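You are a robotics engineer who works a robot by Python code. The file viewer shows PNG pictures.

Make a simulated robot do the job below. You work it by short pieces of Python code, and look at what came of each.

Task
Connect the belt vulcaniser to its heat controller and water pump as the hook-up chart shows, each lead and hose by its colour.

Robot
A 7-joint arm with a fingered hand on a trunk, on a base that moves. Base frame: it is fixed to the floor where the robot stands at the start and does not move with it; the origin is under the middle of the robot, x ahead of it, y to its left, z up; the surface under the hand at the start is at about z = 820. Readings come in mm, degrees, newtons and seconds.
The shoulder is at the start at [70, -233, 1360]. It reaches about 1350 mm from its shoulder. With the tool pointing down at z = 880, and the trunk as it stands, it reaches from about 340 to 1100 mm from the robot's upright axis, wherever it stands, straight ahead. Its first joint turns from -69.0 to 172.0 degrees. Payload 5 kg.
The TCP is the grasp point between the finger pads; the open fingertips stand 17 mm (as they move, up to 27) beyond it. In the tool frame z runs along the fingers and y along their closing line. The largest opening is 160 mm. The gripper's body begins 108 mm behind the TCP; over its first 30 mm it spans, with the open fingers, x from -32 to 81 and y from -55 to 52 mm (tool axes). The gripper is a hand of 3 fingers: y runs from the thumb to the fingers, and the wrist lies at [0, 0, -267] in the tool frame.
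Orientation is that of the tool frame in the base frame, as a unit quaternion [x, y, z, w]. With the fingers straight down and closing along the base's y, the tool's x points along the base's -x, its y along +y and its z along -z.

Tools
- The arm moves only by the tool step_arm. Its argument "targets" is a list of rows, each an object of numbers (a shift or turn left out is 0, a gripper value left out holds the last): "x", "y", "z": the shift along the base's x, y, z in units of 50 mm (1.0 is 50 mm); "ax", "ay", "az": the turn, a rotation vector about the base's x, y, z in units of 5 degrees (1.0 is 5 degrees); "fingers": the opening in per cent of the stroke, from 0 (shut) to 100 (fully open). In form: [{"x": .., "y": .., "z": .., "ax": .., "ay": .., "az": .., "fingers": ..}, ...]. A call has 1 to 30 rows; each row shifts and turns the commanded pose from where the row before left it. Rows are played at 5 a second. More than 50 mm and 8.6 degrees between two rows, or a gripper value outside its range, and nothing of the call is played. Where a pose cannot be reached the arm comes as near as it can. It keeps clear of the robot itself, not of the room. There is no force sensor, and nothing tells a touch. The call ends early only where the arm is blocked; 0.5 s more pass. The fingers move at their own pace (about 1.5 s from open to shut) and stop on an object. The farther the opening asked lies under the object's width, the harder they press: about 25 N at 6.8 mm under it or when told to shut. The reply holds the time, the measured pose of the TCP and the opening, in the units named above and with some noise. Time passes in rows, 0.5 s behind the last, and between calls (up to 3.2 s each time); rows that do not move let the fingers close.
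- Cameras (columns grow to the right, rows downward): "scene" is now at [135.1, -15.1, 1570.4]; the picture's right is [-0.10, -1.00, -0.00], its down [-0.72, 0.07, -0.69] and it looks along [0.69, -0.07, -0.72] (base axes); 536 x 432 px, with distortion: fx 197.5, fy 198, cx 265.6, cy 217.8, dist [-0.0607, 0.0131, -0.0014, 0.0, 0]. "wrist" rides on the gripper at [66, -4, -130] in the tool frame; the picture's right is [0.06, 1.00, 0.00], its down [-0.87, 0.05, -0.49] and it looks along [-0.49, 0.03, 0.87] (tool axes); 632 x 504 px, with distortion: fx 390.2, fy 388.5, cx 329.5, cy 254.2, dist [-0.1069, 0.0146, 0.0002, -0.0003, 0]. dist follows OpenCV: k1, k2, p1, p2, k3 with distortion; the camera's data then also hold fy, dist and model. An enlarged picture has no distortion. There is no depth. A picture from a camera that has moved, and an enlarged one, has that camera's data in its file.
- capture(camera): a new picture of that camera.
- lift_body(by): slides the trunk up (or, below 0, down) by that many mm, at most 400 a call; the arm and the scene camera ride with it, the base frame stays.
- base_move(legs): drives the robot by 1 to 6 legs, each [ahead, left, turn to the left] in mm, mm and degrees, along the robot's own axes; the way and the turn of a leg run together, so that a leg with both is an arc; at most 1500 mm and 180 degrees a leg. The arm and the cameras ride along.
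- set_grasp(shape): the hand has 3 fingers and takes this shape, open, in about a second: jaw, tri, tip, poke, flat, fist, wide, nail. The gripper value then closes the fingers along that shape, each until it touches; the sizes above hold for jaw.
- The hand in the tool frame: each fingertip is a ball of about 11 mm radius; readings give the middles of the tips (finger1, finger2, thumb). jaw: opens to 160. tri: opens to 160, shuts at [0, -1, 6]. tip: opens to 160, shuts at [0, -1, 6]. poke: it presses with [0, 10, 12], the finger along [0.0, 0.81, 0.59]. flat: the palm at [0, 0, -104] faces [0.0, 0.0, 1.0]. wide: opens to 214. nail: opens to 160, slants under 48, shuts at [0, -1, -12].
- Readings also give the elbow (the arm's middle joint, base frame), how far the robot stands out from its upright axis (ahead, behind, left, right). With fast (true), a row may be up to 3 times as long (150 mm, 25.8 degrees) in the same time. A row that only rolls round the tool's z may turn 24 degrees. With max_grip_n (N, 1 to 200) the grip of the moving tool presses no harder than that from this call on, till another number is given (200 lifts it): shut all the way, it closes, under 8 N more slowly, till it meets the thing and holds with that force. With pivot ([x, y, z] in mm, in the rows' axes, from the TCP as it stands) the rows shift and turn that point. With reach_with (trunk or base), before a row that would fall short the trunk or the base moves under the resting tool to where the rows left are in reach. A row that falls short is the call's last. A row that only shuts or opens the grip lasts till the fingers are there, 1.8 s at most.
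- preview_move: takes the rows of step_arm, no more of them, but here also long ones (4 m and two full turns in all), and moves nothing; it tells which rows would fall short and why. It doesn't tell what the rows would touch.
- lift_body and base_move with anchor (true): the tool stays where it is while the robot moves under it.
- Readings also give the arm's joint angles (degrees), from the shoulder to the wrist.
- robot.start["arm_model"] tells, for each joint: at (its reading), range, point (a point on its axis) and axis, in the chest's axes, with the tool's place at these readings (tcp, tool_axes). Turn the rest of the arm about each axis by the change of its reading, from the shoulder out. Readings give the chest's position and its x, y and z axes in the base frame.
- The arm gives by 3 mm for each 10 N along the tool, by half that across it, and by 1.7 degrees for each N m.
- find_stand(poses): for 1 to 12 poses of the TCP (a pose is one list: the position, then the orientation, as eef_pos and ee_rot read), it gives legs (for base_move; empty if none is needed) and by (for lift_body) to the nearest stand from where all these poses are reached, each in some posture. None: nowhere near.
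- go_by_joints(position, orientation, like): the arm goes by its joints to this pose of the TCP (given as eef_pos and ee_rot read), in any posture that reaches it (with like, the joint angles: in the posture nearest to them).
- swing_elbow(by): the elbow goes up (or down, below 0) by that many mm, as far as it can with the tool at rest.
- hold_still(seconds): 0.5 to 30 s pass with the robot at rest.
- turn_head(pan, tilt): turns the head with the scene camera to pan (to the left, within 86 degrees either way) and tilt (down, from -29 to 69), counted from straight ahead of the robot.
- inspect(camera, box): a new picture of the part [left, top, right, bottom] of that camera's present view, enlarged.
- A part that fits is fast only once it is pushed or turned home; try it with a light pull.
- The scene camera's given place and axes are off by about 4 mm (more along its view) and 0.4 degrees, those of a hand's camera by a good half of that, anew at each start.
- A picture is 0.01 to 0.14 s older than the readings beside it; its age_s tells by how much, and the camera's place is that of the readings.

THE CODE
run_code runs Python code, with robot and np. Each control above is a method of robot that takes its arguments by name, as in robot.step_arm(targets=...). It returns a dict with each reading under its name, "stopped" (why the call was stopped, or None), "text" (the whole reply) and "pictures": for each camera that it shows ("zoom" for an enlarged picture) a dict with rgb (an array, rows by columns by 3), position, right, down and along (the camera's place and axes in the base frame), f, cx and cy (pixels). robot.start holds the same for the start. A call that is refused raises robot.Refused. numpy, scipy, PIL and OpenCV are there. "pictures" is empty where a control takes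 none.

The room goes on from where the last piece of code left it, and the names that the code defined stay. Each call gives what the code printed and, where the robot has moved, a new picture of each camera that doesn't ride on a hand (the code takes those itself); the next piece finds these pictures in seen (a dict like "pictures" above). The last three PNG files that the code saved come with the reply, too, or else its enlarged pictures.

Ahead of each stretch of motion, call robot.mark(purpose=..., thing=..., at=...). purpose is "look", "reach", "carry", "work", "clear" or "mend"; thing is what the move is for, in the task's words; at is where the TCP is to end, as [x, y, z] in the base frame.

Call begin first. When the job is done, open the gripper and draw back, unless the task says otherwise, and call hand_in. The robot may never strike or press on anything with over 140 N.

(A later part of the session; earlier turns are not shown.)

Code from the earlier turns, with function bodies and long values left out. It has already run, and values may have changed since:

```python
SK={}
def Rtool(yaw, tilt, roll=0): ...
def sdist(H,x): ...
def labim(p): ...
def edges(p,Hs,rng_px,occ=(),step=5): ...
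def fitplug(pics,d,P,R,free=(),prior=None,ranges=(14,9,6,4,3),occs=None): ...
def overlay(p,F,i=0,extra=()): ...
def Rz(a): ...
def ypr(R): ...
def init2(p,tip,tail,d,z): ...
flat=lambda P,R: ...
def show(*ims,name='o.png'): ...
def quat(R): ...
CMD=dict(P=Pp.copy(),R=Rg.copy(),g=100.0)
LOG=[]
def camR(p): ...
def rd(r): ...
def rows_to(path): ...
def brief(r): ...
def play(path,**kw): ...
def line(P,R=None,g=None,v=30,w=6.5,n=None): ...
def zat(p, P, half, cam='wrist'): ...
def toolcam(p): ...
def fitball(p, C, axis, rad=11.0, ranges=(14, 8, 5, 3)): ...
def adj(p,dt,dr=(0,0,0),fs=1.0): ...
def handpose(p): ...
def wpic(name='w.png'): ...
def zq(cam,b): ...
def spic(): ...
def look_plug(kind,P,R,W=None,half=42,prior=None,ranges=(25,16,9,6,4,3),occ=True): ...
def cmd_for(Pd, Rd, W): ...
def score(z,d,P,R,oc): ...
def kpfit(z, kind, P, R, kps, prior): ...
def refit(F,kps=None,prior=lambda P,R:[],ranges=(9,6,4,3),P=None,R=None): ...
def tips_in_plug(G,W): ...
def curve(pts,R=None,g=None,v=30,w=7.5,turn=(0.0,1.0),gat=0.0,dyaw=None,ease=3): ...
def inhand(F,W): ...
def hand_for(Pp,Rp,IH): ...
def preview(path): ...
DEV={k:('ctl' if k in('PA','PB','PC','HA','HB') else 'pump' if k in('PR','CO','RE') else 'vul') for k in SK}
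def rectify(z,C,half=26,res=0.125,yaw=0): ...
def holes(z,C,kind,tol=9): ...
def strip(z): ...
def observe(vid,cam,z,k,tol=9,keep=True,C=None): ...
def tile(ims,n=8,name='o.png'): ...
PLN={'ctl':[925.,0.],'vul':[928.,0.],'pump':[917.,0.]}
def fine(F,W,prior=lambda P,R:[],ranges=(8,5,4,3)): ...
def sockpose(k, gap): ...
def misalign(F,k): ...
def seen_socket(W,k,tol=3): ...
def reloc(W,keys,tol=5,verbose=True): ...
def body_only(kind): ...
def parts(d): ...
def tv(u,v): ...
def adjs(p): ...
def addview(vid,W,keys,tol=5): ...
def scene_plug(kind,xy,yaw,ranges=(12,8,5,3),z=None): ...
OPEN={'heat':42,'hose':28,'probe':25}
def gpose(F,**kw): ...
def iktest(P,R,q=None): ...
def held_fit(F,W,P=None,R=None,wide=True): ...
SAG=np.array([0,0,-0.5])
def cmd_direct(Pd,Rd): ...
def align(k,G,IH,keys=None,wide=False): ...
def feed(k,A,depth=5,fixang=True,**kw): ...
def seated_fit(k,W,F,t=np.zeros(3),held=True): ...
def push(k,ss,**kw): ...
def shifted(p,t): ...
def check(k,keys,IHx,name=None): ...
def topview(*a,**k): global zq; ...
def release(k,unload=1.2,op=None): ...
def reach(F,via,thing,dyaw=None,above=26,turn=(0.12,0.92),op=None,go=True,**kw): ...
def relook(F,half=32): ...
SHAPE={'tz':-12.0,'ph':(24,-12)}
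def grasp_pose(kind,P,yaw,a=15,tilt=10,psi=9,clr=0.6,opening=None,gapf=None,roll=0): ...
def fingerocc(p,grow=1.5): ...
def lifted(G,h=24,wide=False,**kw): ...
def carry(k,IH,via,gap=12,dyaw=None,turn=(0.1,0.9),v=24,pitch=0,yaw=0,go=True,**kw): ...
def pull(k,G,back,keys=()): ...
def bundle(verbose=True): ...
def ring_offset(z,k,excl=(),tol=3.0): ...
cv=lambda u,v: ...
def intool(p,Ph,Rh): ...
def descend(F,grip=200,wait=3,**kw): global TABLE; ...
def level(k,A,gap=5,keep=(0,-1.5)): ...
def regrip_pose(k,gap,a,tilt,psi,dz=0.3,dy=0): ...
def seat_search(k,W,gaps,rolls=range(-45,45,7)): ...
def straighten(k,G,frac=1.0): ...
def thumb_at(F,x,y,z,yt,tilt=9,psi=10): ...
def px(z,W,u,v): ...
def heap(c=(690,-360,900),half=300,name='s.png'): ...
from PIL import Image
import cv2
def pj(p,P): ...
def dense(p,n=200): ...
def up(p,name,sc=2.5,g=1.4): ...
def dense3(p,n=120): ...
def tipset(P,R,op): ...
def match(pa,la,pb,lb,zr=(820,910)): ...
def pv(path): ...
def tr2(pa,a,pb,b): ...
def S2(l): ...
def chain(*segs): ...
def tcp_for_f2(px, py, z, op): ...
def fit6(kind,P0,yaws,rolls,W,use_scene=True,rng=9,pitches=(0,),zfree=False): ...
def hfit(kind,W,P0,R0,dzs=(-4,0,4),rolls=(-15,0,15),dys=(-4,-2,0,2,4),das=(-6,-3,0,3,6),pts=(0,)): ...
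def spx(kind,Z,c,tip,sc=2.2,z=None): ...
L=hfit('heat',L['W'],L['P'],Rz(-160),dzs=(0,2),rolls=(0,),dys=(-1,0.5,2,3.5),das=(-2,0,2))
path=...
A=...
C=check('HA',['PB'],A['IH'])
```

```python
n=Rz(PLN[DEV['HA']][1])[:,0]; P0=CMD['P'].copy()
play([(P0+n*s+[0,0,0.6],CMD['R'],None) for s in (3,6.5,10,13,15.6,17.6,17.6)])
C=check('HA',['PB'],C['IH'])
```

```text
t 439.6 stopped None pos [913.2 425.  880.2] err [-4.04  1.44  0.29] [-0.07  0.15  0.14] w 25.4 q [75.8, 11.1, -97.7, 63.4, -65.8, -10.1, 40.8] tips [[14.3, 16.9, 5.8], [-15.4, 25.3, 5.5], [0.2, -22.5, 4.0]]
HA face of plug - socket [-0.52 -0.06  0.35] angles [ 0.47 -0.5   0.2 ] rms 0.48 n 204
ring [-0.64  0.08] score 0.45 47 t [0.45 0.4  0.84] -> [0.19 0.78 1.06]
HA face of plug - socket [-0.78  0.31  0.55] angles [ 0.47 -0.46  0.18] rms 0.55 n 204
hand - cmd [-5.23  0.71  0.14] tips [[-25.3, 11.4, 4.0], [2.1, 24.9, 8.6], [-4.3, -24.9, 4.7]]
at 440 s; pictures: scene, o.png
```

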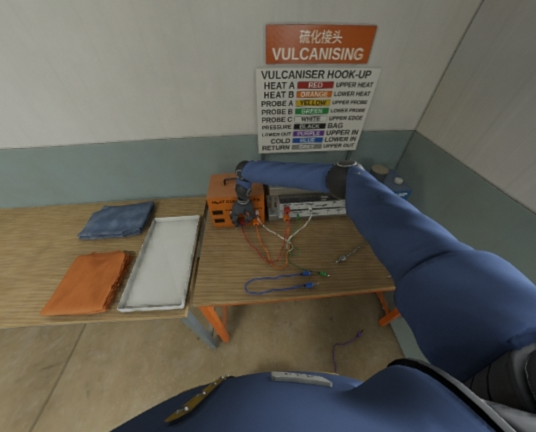

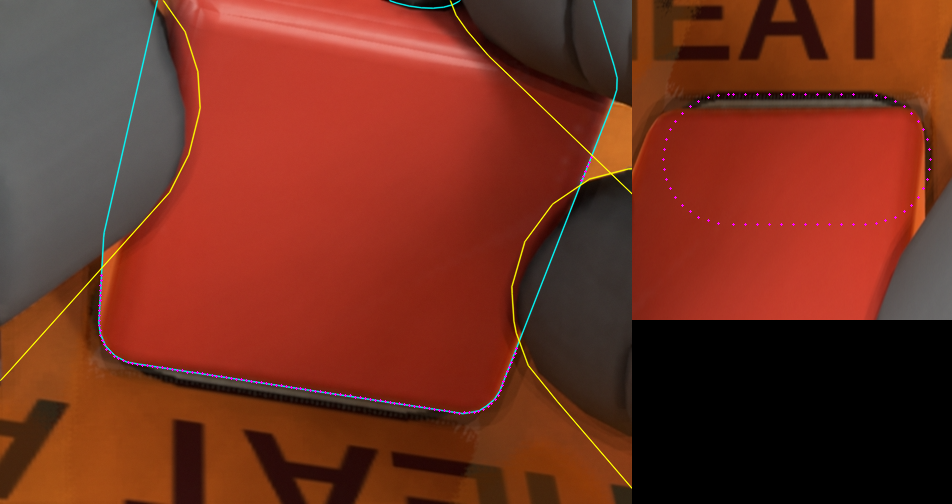

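```python
push('HA',(1.5,1.5))
C=check('HA',['PB'],C['IH'])
Image.open('o.png').save('f.png')
C=pull('HA',C,7.6,['PB'])
```

```text
t 440.1 stopped None pos [913.4 425.  880.4] err [-5.34  1.47  0.49] [-0.09  0.39  0.03] w 25.7 q [75.8, 11.0, -97.7, 63.2, -65.9, -10.0, 40.8] tips [[14.3, 16.9, 5.8], [-15.4, 25.3, 5.5], [0.2, -22.5, 4.0]]
HA face of plug - socket [-0.42 -0.02  0.4 ] angles [ 0.31 -0.31  0.19] rms 0.5 n 205
ring [-0.32  0.08] score 0.48 44 t [0.46 0.49 0.88] -> [0.29 0.67 1.01]
HA face of plug - socket [-0.63  0.16  0.6 ] angles [ 0.34 -0.28  0.2 ] rms 0.58 n 204
hand - cmd [-6.46  0.64  0.25] tips [[-25.2, 11.4, 3.9], [2.2, 24.9, 8.6], [-4.1, -24.9, 4.7]]
t 440.8 stopped None pos [912.8 425.1 880.5] err [1.66 1.42 0.59] [-0.05 -0.07  0.02] w 25.7 q [75.8, 11.5, -97.5, 64.4, -65.8, -10.8, 41.5] tips [[14.3, 16.9, 5.8], [-15.4, 25.3, 5.5], [0.2, -22.5, 4.0]]
HA face of plug - socket [ 0.38 -0.03  0.07] angles [ 0.24 -0.29  0.07] rms 0.5 n 204
ring [-0.96  0.64] score 0.48 43 t [ 0.02 -1.05 -0.17] -> [-1.04 -0.62  0.5 ]
HA face of plug - socket [-0.59  0.38  0.55] angles [ 0.22 -0.14  0.08] rms 0.56 n 205
hand - cmd [0.49 0.99 0.41] tips [[-25.8, 11.5, 3.9], [1.6, 24.9, 8.8], [-4.9, -24.8, 4.9]]
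at 441 s; pictures: scene, f.png, o.png
```

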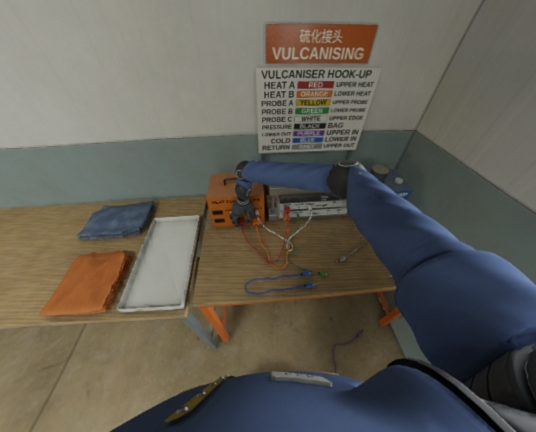

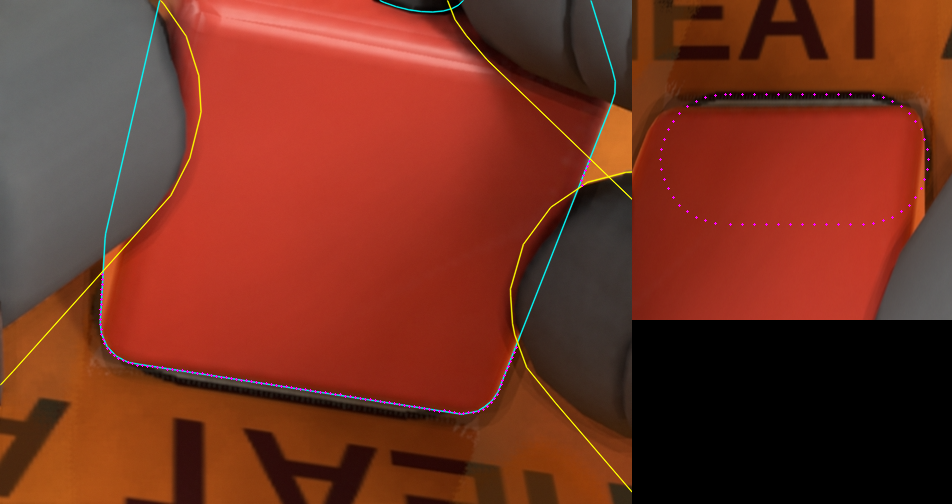

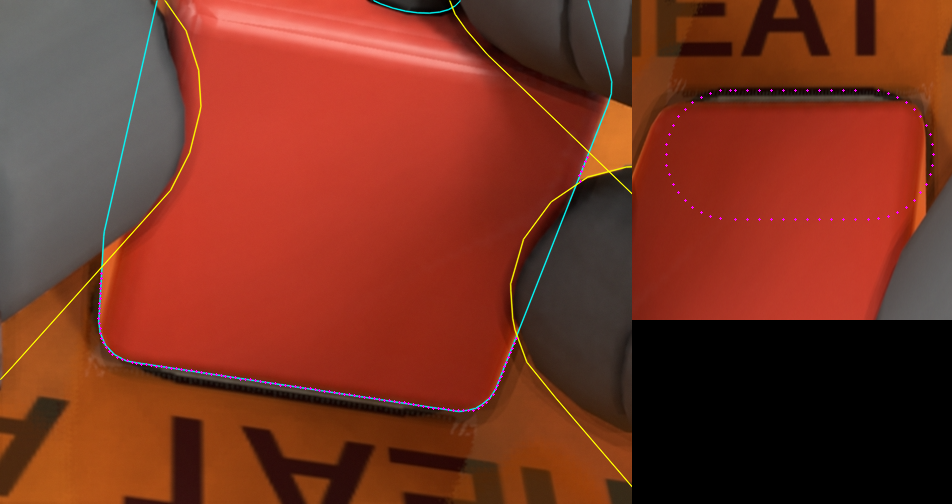

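```python
Zs=heap((660,110,830),75,'s.png'); up(Zs,'s.png',2.4)
Z2=zq('scene',[278,238,302,262]); up(Z2,'f.png',1.6)
```

```text
at 441 s; pictures: s.png, f.png
```

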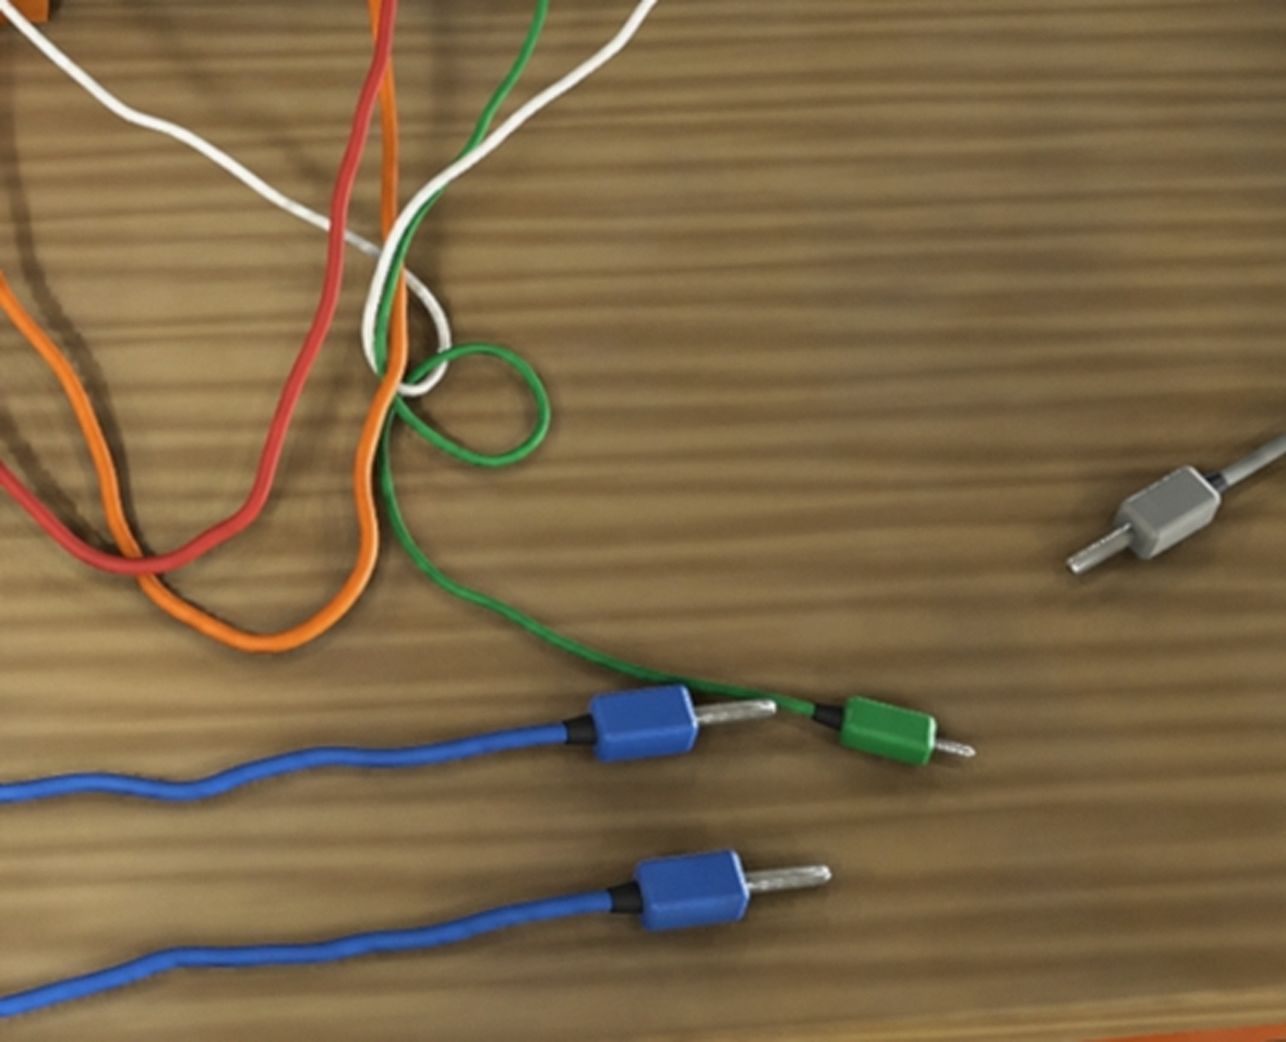

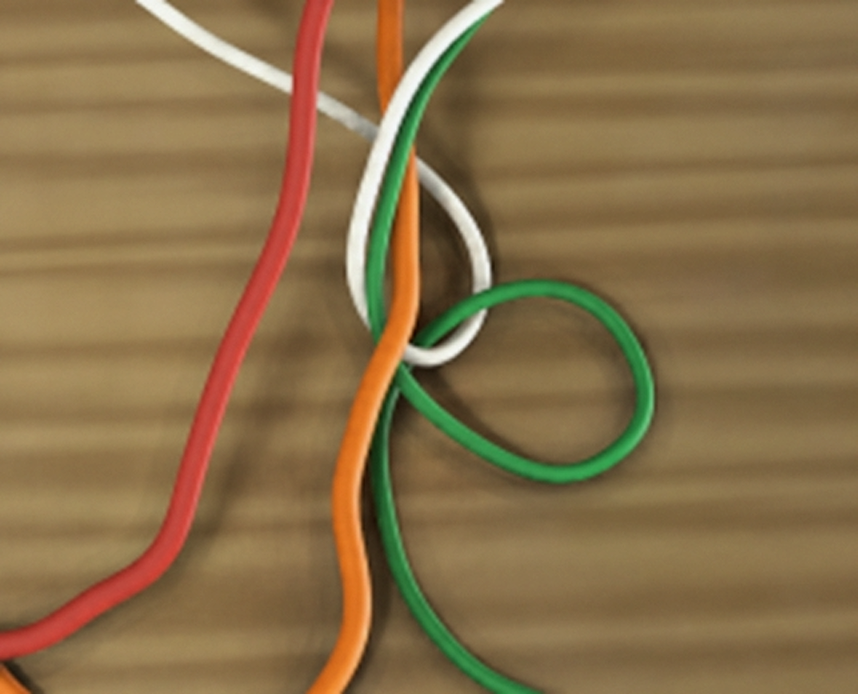

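```python
F=spx('probe',Zs,(889,731),(974,753),sc=2.4)
release('HA',unload=1.0,op=40)
P=CMD['P'].copy()
Pg,Rg=gpose(F); print(Pg,ypr(Rg@Rtool(0,0).T))
path=curve([P+[-12,0,18],P+[-70,-10,75],np.array([720,250,1020.]),Pg+[10,35,85],Pg+[0,0,26]],Rg,g=25/1.6,gat=0.3,turn=(0.2,0.92),w=8.3,ease=2.5,dyaw=-110)
if pv(path):
    robot.mark(purpose='reach',thing='green lead plug',at=[float(x) for x in Pg])
    r=play(path)
    F=relook(F)
```

```text
guess [577.35  43.08 826.8 ] -112
scene probe [577.94  43.75 826.8 ] -112.5 rms 0.24
t 442.2 stopped None pos [912.9 425.4 880.1] err [0.76 1.74 0.19] [-0.04 -0.18  0.02] w 41.4 q [75.8, 11.6, -97.5, 64.6, -65.6, -10.9, 41.5] tips [[15.2, 31.3, 6.1], [-15.4, 30.9, 5.7], [0.3, -31.7, 5.0]]
[581.52  53.6  836.65] [-106.55   -2.5     0.  ]
every row is in reach
t 447.4 stopped None pos [580.8  54.1 861.8] err [-0.72  0.5  -0.85] [-0.21  0.48 -0.29] w 24.4 q [81.0, 51.3, -115.5, 113.8, -65.0, -18.4, 167.0] tips [[14.6, 23.0, 5.6], [-14.9, 23.6, 6.0], [0.1, -24.5, 5.4]]
relook [578.19  44.97 827.64] [-112.86    1.08   -0.41] rms 0.51 score 9.1 hand-cmd [-0.84  1.24 -1.78]
at 447 s; pictures: scene, f.png, w.png, o.png
```

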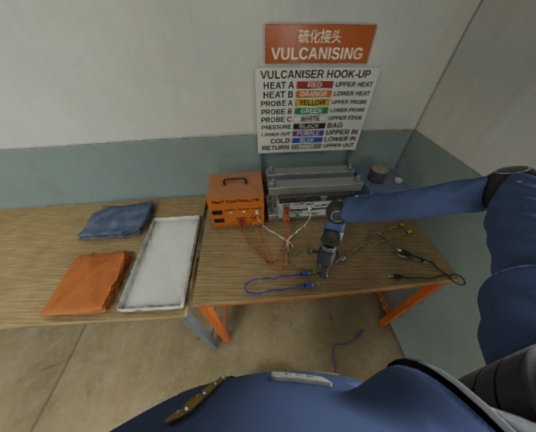

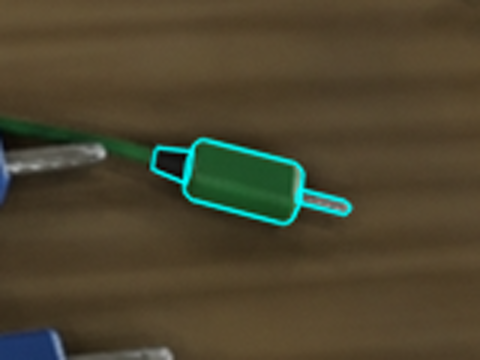

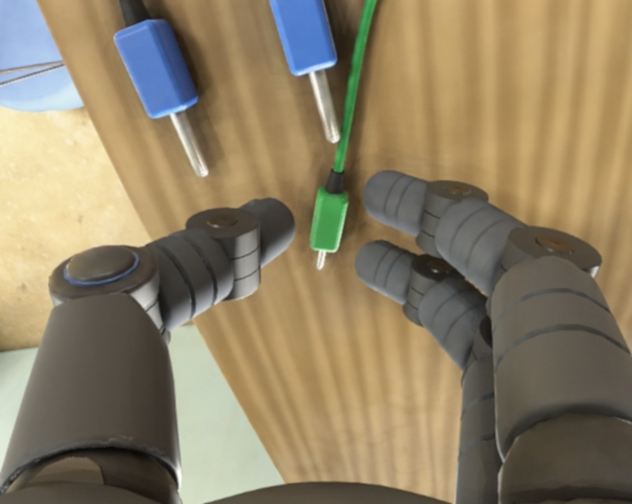

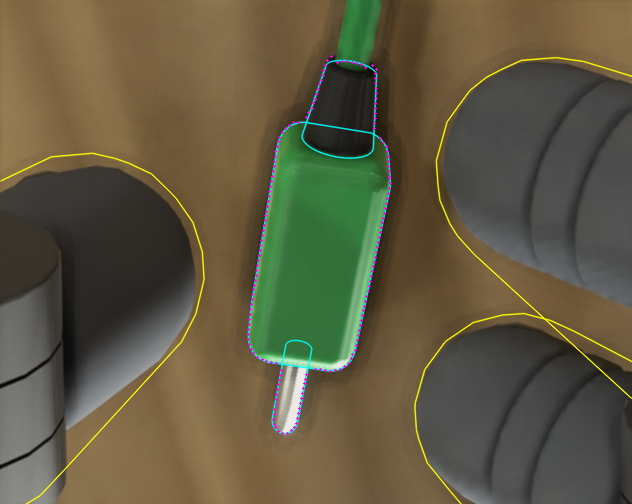

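```python
import inspect as _i
S=spic(); up(S,'s.png',2.2,1.3); W=wpic(); print(OPEN,SHAPE,SAG)
```

```text
{'heat': 42, 'hose': 28, 'probe': 25} {'tz': 6.0, 'ph': (24, -12)} [ 0.   0.  -0.5]
at 447 s; pictures: s.png, w.png
```

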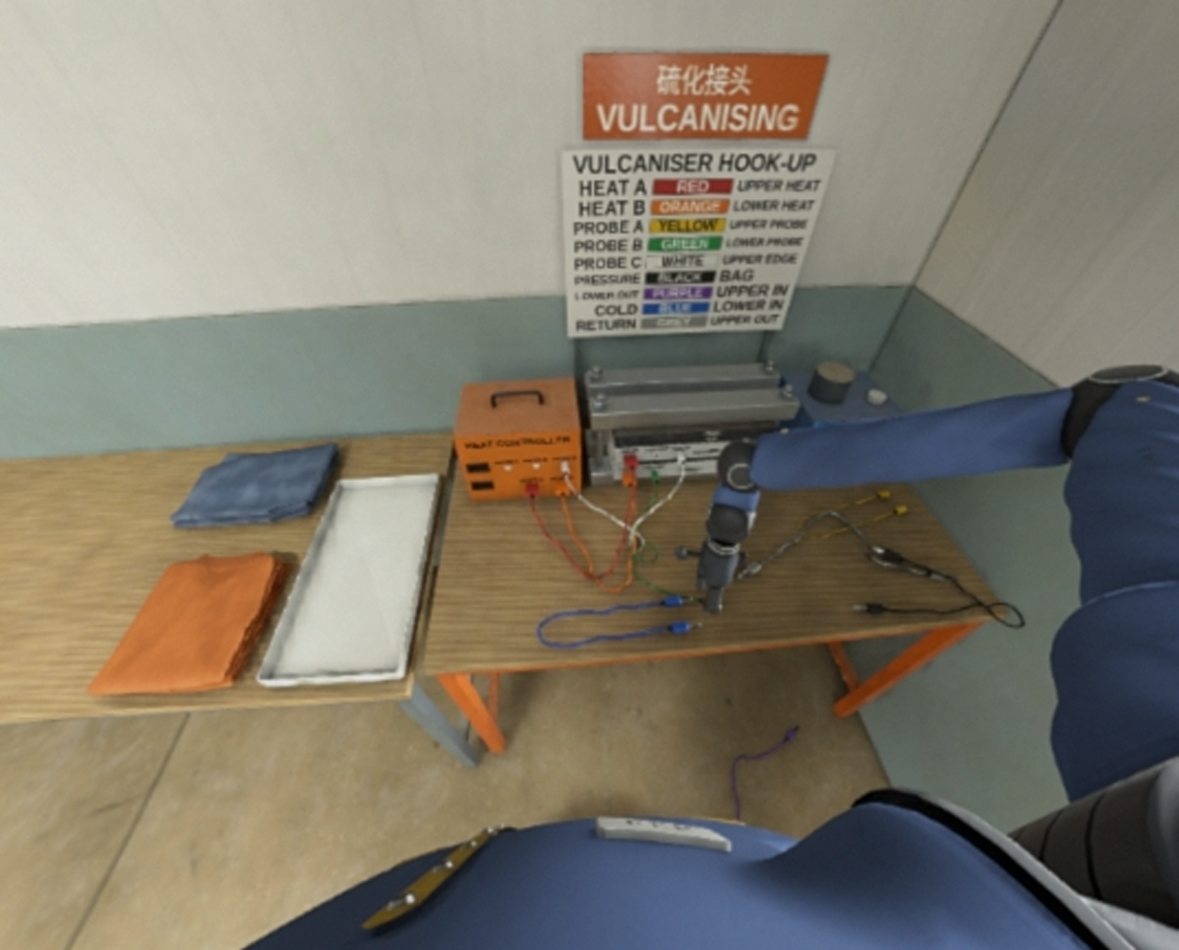

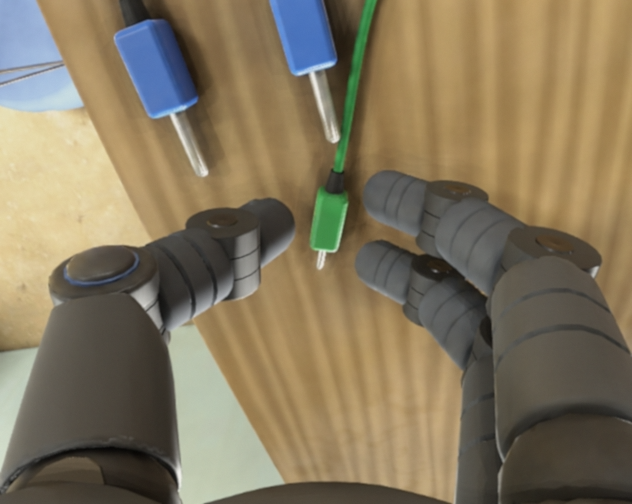

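```python
Pg,Rg=gpose(F); robot.mark(purpose='reach',thing='green lead plug',at=Pg.tolist())
G=descend(F,grip=5,wait=4)
```

```text
descend by [  1.14  -0.04 -23.38] to [582.67  53.57 839.27]
t 450.6 stopped None pos [583.3  55.1 840.5] err [0.63 1.53 1.23] [-0.08  0.3   0.18] w 6.6 q [79.2, 50.6, -116.0, 111.8, -62.7, -19.4, 165.4] tips [[15.3, 14.6, 5.6], [-14.6, 14.9, 7.6], [-0.1, -15.0, 4.6]]
held [577.92  45.29 828.13] [-114.45    1.16   -2.42] rms 0.41 score 9.0 tips [[-27.0, 11.2, 3.5], [2.6, 15.5, 3.7], [-7.9, -16.1, 4.7]]
fine probe P [577.88  45.   827.7 ] ypr [-114.52    0.83   -2.38] rms 0.6 n 201
tips [[-27.3, 11.1, 4.1], [2.3, 15.4, 4.1], [-8.2, -16.2, 5.2]] hand-cmd [-1.52  1.38 -1.12]
at 451 s; pictures: scene, w.png, o.png
```

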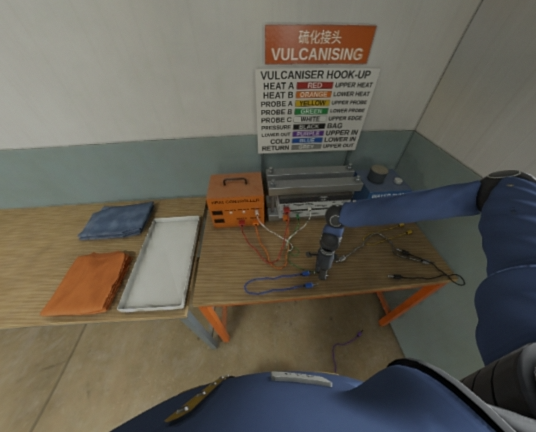

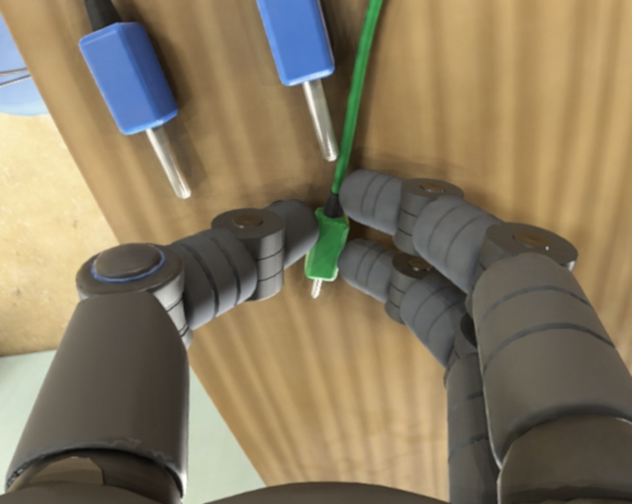

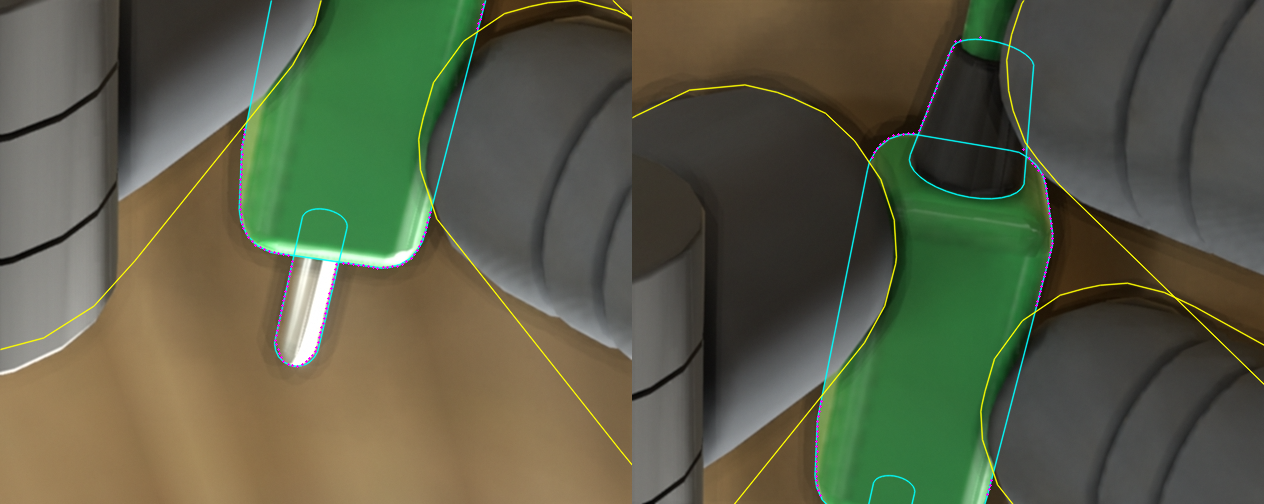

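```python
robot.mark(purpose='carry',thing='green lead plug to PROBE B',at=(SK['PB']-[45,0,0]).tolist())
G1=lifted(G,h=32)
Z=heap((740,220,860),230)
```

```text
t 452.2 stopped None pos [582.9  54.3 871.7] err [0.23 0.73 0.43] [-0.08  0.3   0.09] w 6.7 q [81.1, 51.7, -114.7, 114.1, -65.5, -18.2, 167.0] tips [[15.3, 14.6, 5.6], [-14.6, 14.9, 7.6], [-0.1, -15.0, 4.6]]
fine probe P [579.08  45.14 856.98] ypr [-115.48   -0.02   -5.  ] rms 0.67 n 203
shift in hand [-0.97 -0.31  1.58] [ 2.77 -0.45  0.87] tips [[-28.5, 10.4, 6.5], [1.0, 15.3, 6.3], [-8.9, -16.6, 6.1]]
at 452 s; pictures: scene, w.png, o.png, s.png
```

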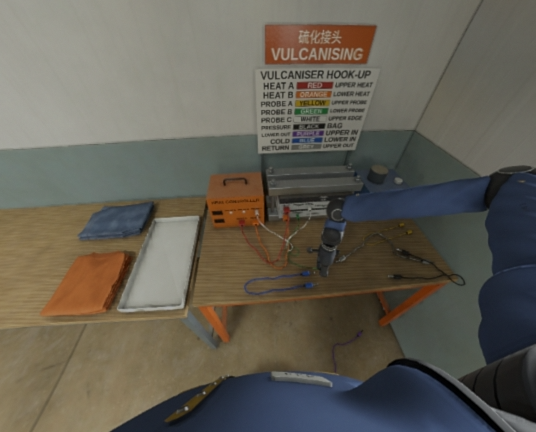

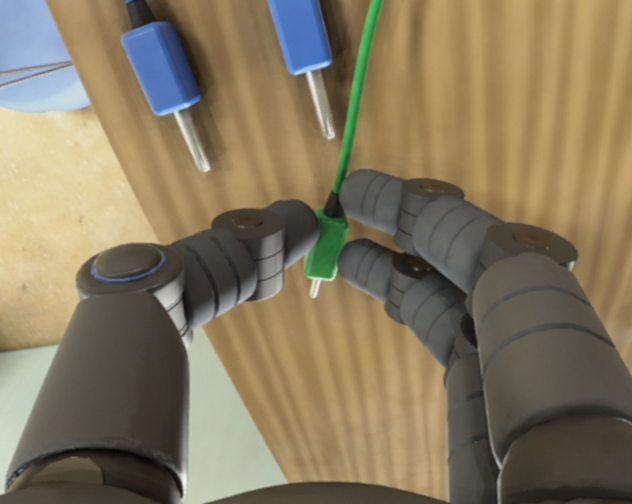

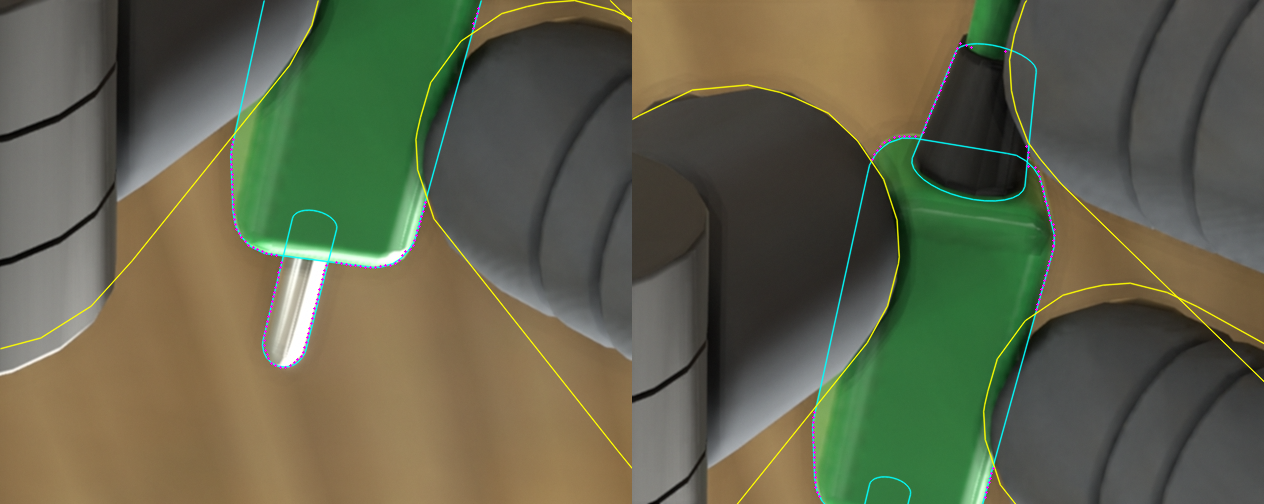

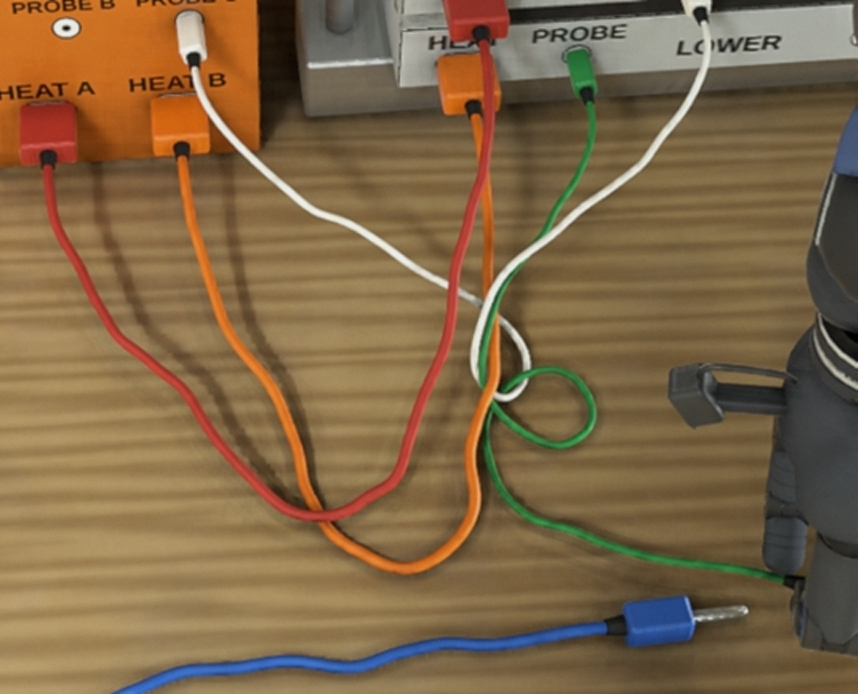

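```python
path=carry('PB',G1['IH'],[(640,60,950),(745,140,1020),(800,310,1020),(845,425,975)],gap=14,dyaw=110,turn=(0.03,0.75),v=22,go=False)
ok=pv(path); print(len(path))
if ok:
    play(path,max_grip_n=7)
    A=align('PB',G1,G1['IH'],keys=['PB','PA'],wide=True)
    Z=heap((780,260,880),230)
```

```text
hand ypr [ 7.62 -2.68 -0.03] [885.08 409.73 951.9 ]
rows 31
every row is in reach
fingertips at the last pose, as now bent (base frame): [[864.0, 422.0, 945.0], [893.0, 427.0, 945.0], [882.0, 395.0, 947.0]]
every row is in reach
31
t 459.5 stopped None pos [884.9 411.4 951.6] err [-0.18  1.67 -0.3 ] [ 0.1  -0.3  -0.06] w 0.0 q [90.4, 8.5, -116.5, 71.6, -63.3, 5.6, 57.5] tips [[14.8, 7.5, 6.0], [-14.7, 7.3, 6.6], [-0.1, -5.8, 5.5]]
bad hole PA 0 22 1.63
reloc ['PB', 'PA'] [-1.14 -0.12 -1.03] res [0.0] sd [0.87 0.1  0.97]
Traceback (most recent call last):
  File "code43", line 15, in align
    if wide: F=held_fit(G,W,P,R)
               ~~~~~~~~^^^^^^^^^
  File "code37", line 21, in held_fit
    G=fitplug([z],d,P_,R_,prior=pr,ranges=(10,6,4,3),occs=[oc]); s=score(z,d,G['P'],G['R'],oc)
  File "code15", line 65, in fitplug
    s=least_squares(f,x,diff_step=None,x_scale=1.0,max_nfev=12,jac=lambda x:np.stack([(f(x+0.02*e)-f(x-0.02*e))/0.04 for e in np.eye(len(x))],1)); x=s.x
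  File "code15", line 63, in f
    res=np.concatenate(res); c=max(1.0,rg/4); res=np.sign(res)*c*np.sqrt(np.log1p((res/c)**2))
ValueError: need at least one array to concatenate
at 460 s; pictures: scene, w.png
```

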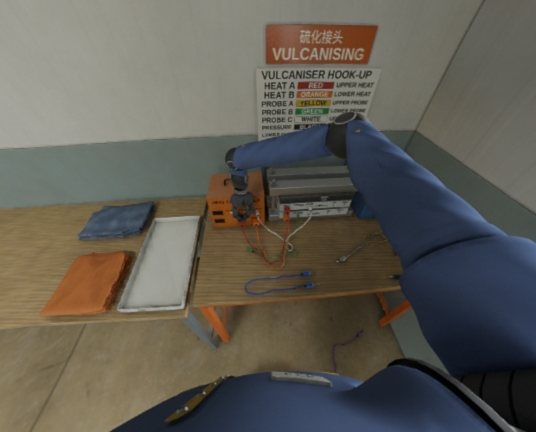

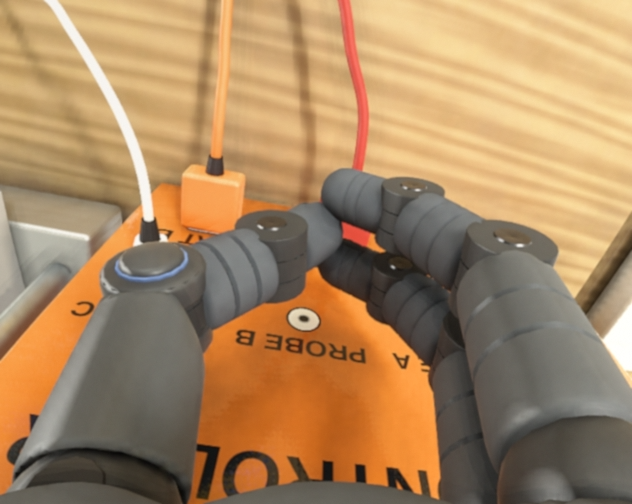

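```python
Z=heap((740,290,840),200)
print(Z.keys())
```

```text
dict_keys(['position', 'right', 'down', 'along', 'f', 'cx', 'cy', 'age_s', 'rgb'])
at 460 s; pictures: s.png
```

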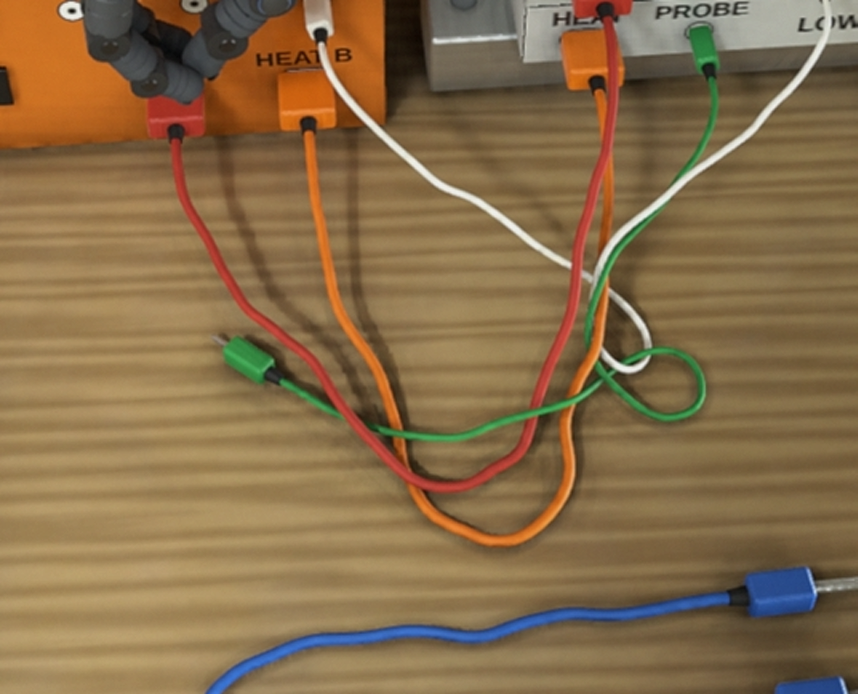

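```python
S=spic(); z1=zat(S,np.array([715,345,830.]),70,'scene'); up(z1,'z1.png',1.6,1.35)
import re
print(len(LOG)); print(LOG[-1])
for i,t in enumerate(LOG):
    m=re.search(r'time[^0-9]*([0-9.]+)',t); f_=re.search(r'fingertips[^\[]*(\[\[.*?\]\])',t); w_=re.search(r'grip_width[^0-9]*([0-9.]+)',t)
    if i<75: print(i,m and m.group(1),w_ and w_.group(1),f_ and f_.group(1))
```

```text
130
time_s: 459.5
eef_pos: [884.9, 411.4, 951.6]
ee_rot: [-0.066, 0.998, 0.002, 0.026]
grip_width: 0.0
shape: tip
fingertips: [[14.8, 7.5, 6.0], [-14.7, 7.3, 6.6], [-0.1, -5.8, 5.5]]
joint angles: [90.4, 8.5, -116.5, 71.6, -63.3, 5.6, 57.5]
elbow: [626.3, 94.5, 1489.5]
joints allow a turn about the tool's z of: [120.0, -240.0]
trunk travel left (down, up): [-890.0, 50.0]
robot x, y, heading: [-0.2, 378.6, -0.1]
stands out: [929.0, 280.0, 280.0, 384.0]
chest position: [7.9, 376.8, 1503.4]
chest axes: [[1.0, -0.0006, -0.0057], [0.0006, 1.0, 0.0019], [0.0057, -0.0019, 1.0]]
head pan, tilt: [-5.7, 46.3]
0 15.8 68.7 [[14.7, 39.1, 5.9], [-15.5, 38.9, 6.1], [-0.3, -51.5, 5.2]]
1 18.2 39.7 [[14.6, 30.2, 6.0], [-15.3, 29.8, 5.9], [-0.6, -31.4, 5.1]]
2 20.1 24.6 [[14.7, 20.6, 5.3], [-14.4, 25.6, 6.3], [0.2, -21.5, 5.3]]
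3 23.9 25.3 [[14.9, 19.7, 4.8], [-15.1, 26.8, 6.3], [-0.2, -20.6, 4.4]]
4 25.3 25.3 [[14.9, 19.7, 4.8], [-15.1, 26.8, 6.3], [-0.2, -20.6, 4.4]]
5 27.2 25.3 [[15.3, 21.6, 4.9], [-15.1, 26.8, 6.3], [-0.2, -20.6, 4.4]]
6 28.0 25.4 [[15.3, 21.6, 4.9], [-15.2, 27.9, 6.9], [0.1, -19.7, 4.1]]
7 28.6 25.4 [[15.3, 21.6, 4.9], [-15.2, 27.9, 6.9], [0.1, -19.7, 4.1]]
8 29.2 25.4 [[15.3, 21.6, 4.9], [-15.2, 27.9, 6.9], [0.1, -19.7, 4.1]]
9 30.4 43.6 [[14.8, 33.8, 6.2], [-14.8, 31.9, 6.4], [0.3, -32.5, 5.2]]
10 36.7 24.2 [[14.9, 22.5, 7.0], [-14.7, 22.3, 6.3], [0.0, -24.1, 5.2]]
11 39.0 5.2 [[15.6, 9.2, 7.4], [-15.5, 13.7, 6.7], [0.0, -18.5, 4.9]]
12 49.8 24.6 [[15.3, 23.2, 6.4], [-15.1, 23.4, 5.8], [0.1, -23.7, 4.7]]
13 52.6 7.4 [[15.0, 15.0, 6.3], [-15.1, 14.9, 6.5], [-0.4, -12.6, 3.6]]
14 59.3 7.5 [[15.0, 15.0, 6.3], [-15.1, 14.9, 6.5], [-0.4, -12.6, 3.6]]
15 60.0 7.5 [[15.0, 15.0, 6.3], [-15.1, 14.9, 6.5], [-0.4, -12.6, 3.6]]
16 66.6 7.5 [[14.6, 14.0, 6.5], [-15.1, 14.9, 6.5], [-0.4, -12.6, 3.6]]
17 67.8 7.7 [[14.6, 14.0, 6.5], [-14.7, 17.0, 6.9], [-0.4, -12.3, 4.4]]
18 68.3 7.7 [[14.6, 14.0, 6.5], [-14.7, 17.0, 6.9], [-0.4, -12.3, 4.4]]
19 68.8 7.7 [[14.6, 14.0, 6.5], [-14.7, 17.0, 6.9], [-0.4, -12.3, 4.4]]
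20 70.1 25.1 [[14.8, 23.0, 5.5], [-14.6, 23.7, 5.9], [-0.2, -25.3, 5.1]]
21 73.5 24.8 [[14.8, 23.0, 5.5], [-14.6, 23.7, 5.9], [-0.2, -25.3, 5.1]]
22 75.5 9.5 [[15.0, 16.3, 5.8], [-14.7, 15.2, 5.8], [0.9, -14.9, 5.3]]
23 79.7 0.0 [[14.2, 6.8, 5.2], [-15.2, 6.1, 5.1], [0.1, -3.5, 3.3]]
24 84.4 25.5 [[14.5, 22.9, -12.2], [-15.6, 23.1, -11.8], [0.4, -25.3, -13.2]]
25 87.0 8.4 [[14.8, 13.4, -11.8], [-15.2, 14.3, -11.5], [-0.2, -16.2, -13.5]]
26 88.1 7.7 [[14.7, 12.5, -13.2], [-15.2, 14.3, -11.5], [-0.2, -16.2, -13.5]]
27 92.0 7.7 [[14.7, 12.5, -13.2], [-15.2, 14.3, -11.5], [-0.2, -16.2, -13.5]]
28 93.3 7.7 [[14.7, 12.5, -13.2], [-15.2, 14.3, -11.5], [-0.2, -16.2, -13.5]]
29 94.9 6.0 [[15.8, 12.6, -11.6], [-14.5, 13.0, -10.4], [0.1, -16.1, -13.2]]
30 95.8 5.4 [[15.8, 12.6, -11.6], [-15.1, 12.9, -12.2], [0.1, -16.1, -13.2]]
31 96.4 5.4 [[15.8, 12.6, -11.6], [-15.1, 12.9, -12.2], [0.1, -16.1, -13.2]]
32 98.2 26.2 [[14.9, 22.7, -12.5], [-15.4, 22.8, -12.8], [-0.6, -26.7, -12.7]]
33 102.1 42.7 [[15.6, 32.4, -11.4], [-14.7, 32.8, -11.5], [0.5, -34.2, -12.4]]
34 104.7 25.3 [[14.7, 14.9, -11.9], [-14.5, 25.5, -11.8], [0.3, -29.0, -13.4]]
35 105.8 19.8 [[15.5, 14.3, -11.8], [-14.8, 24.1, -11.5], [0.0, -24.9, -13.0]]
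36 110.2 19.7 [[15.5, 14.3, -11.8], [-14.8, 24.1, -11.5], [0.0, -24.9, -13.0]]
37 111.7 19.7 [[15.5, 13.6, -11.2], [-14.8, 24.1, -11.5], [0.0, -24.9, -13.0]]
38 113.1 19.8 [[14.7, 14.4, -12.7], [-14.8, 24.1, -11.5], [0.0, -24.9, -13.0]]
39 113.8 19.7 [[15.6, 14.3, -10.5], [-14.8, 24.1, -11.5], [0.0, -24.9, -13.0]]
40 114.1 19.7 [[15.6, 14.3, -10.5], [-14.8, 24.1, -11.5], [0.0, -24.9, -13.0]]
41 119.2 23.8 [[15.8, 22.4, 5.9], [-15.0, 23.0, 5.9], [0.2, -24.7, 5.2]]
42 121.6 7.4 [[14.8, 14.3, 5.5], [-15.9, 17.0, 6.9], [0.3, -15.1, 4.4]]
43 122.5 6.5 [[14.8, 14.3, 5.5], [-15.9, 17.0, 6.9], [-0.7, -13.7, 5.5]]
44 133.4 6.4 [[14.9, 12.5, 5.8], [-15.9, 17.0, 6.9], [-0.7, -13.7, 5.5]]
45 139.3 6.4 [[15.0, 12.1, 4.9], [-15.9, 17.0, 6.9], [-0.7, -13.7, 5.5]]
46 140.4 6.1 [[14.8, 11.7, 5.2], [-14.8, 16.3, 6.9], [-0.7, -13.7, 5.5]]
47 142.0 5.8 [[16.0, 12.3, 6.1], [-15.1, 15.8, 6.6], [0.0, -9.7, 3.6]]
48 143.7 24.5 [[15.5, 22.8, 6.4], [-15.5, 23.1, 5.7], [-0.1, -23.7, 5.2]]
49 144.8 24.5 [[14.8, 21.4, 5.6], [-15.5, 23.1, 5.7], [0.3, -23.6, 4.8]]
50 146.5 9.3 [[14.7, 9.9, 6.9], [-15.6, 16.5, 6.3], [0.5, -16.9, 3.7]]
51 148.6 8.1 [[14.8, 9.0, 6.5], [-14.9, 14.0, 6.1], [0.5, -16.9, 3.7]]
52 149.6 8.0 [[14.8, 9.0, 6.5], [-14.6, 15.6, 5.8], [-0.7, -17.4, 4.7]]
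53 150.8 26.5 [[15.4, 23.7, 5.9], [-15.4, 22.9, 5.4], [-0.4, -24.4, 5.3]]
54 156.2 56.1 [[14.8, 37.1, 5.5], [-14.2, 39.1, 6.2], [0.0, -39.6, 5.0]]
55 158.7 55.5 [[15.7, 35.1, 6.2], [-14.2, 39.1, 6.2], [0.0, -39.6, 5.0]]
56 161.6 28.3 [[15.0, 18.9, 3.1], [-15.2, 27.5, 6.3], [-0.1, -20.8, 2.4]]
57 163.3 43.7 [[15.0, 31.2, 5.9], [-14.8, 33.0, 6.5], [-0.5, -34.9, 5.3]]
58 164.7 43.6 [[15.1, 33.3, 6.8], [-14.8, 33.0, 6.5], [-0.3, -33.8, 4.7]]
59 167.9 28.1 [[15.2, 23.5, 5.6], [-14.8, 26.5, 5.7], [0.4, -21.6, 4.0]]
60 169.1 27.0 [[14.7, 22.3, 4.6], [-14.8, 26.5, 5.7], [0.4, -21.6, 4.0]]
61 174.5 26.9 [[15.2, 21.3, 5.7], [-14.8, 26.5, 5.7], [0.4, -21.6, 4.0]]
62 178.6 26.9 [[15.2, 21.3, 5.7], [-14.8, 26.5, 5.7], [0.4, -21.6, 4.0]]
63 184.8 25.1 [[15.2, 21.3, 5.7], [-15.4, 27.2, 7.0], [0.2, -21.9, 3.7]]
64 187.0 45.8 [[15.2, 33.5, 6.2], [-15.1, 33.0, 6.5], [0.0, -35.8, 5.2]]
65 189.9 23.4 [[14.9, 22.4, 5.3], [-13.8, 21.9, 5.6], [-0.5, -24.3, 5.2]]
66 192.8 22.9 [[14.9, 22.4, 5.3], [-13.8, 21.9, 5.6], [-0.5, -24.3, 5.2]]
67 195.4 0.1 [[15.5, 9.2, 6.1], [-15.2, 7.9, 6.3], [0.2, -12.1, 4.7]]
68 198.7 0.1 [[14.6, 8.3, 6.3], [-15.2, 7.9, 6.3], [0.0, -11.3, 5.4]]
69 204.0 0.1 [[14.6, 8.3, 6.3], [-15.2, 7.9, 6.3], [0.0, -11.3, 5.4]]
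70 207.0 0.1 [[14.6, 8.3, 6.3], [-15.2, 7.9, 6.3], [0.0, -11.3, 5.4]]
71 244.5 0.1 [[14.8, 6.1, 5.2], [-15.2, 7.9, 6.3], [-0.6, -9.6, 5.1]]
72 254.3 0.1 [[14.8, 6.1, 5.2], [-15.2, 7.9, 6.3], [-0.6, -9.6, 5.1]]
73 259.0 0.1 [[14.8, 6.1, 5.2], [-15.2, 7.9, 6.3], [-0.1, -9.9, 4.6]]
74 262.2 0.1 [[14.8, 6.1, 5.2], [-15.2, 7.9, 6.3], [-0.1, -9.9, 4.6]]
at 460 s; pictures: z1.png
```

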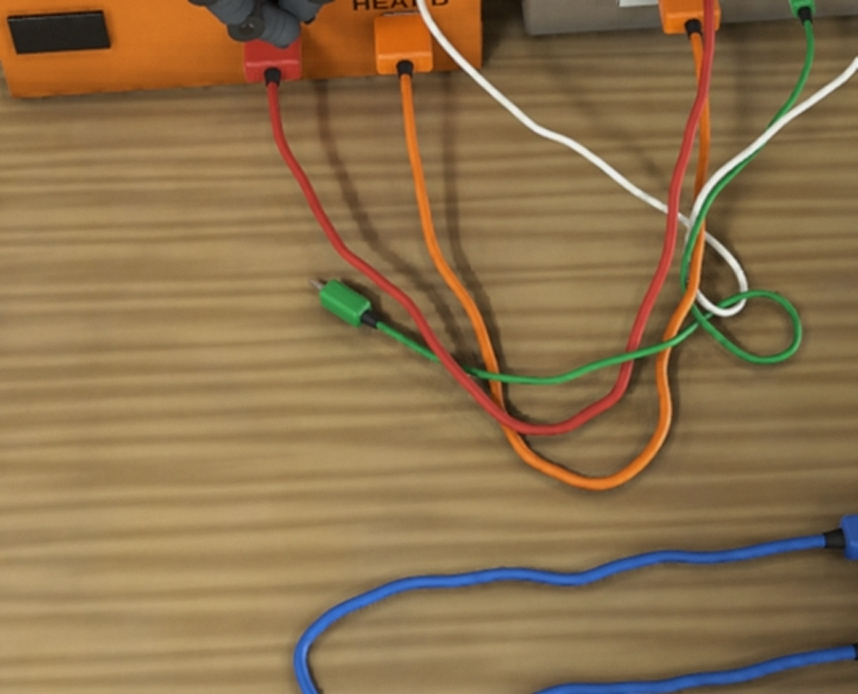

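```python
S=spic(); z1=zat(S,np.array([770,365,835.]),60,'scene'); 
im=cv2.resize(z1['rgb'],None,fx=3.2,fy=3.2,interpolation=cv2.INTER_CUBIC); im=np.clip(im*1.35,0,255).astype(np.uint8)
# grid on the bench top
zz=adjs(z1)
for x in range(650,900,50):
    for y in range(250,500,50):
        u,v=pj(zz,np.array([x,y,820.]))*3.2+1.1
        cv2.drawMarker(im,(int(u),int(v)),(255,255,255),cv2.MARKER_CROSS,8,1); cv2.putText(im,f'{x},{y}',(int(u)+3,int(v)-3),0,0.4,(255,255,255),1)
Image.fromarray(im[250:1150,350:1400]).save('z1.png'); print(im.shape); W=wpic()
```

```text
(1389, 1715, 3)
at 460 s; pictures: z1.png, w.png
```

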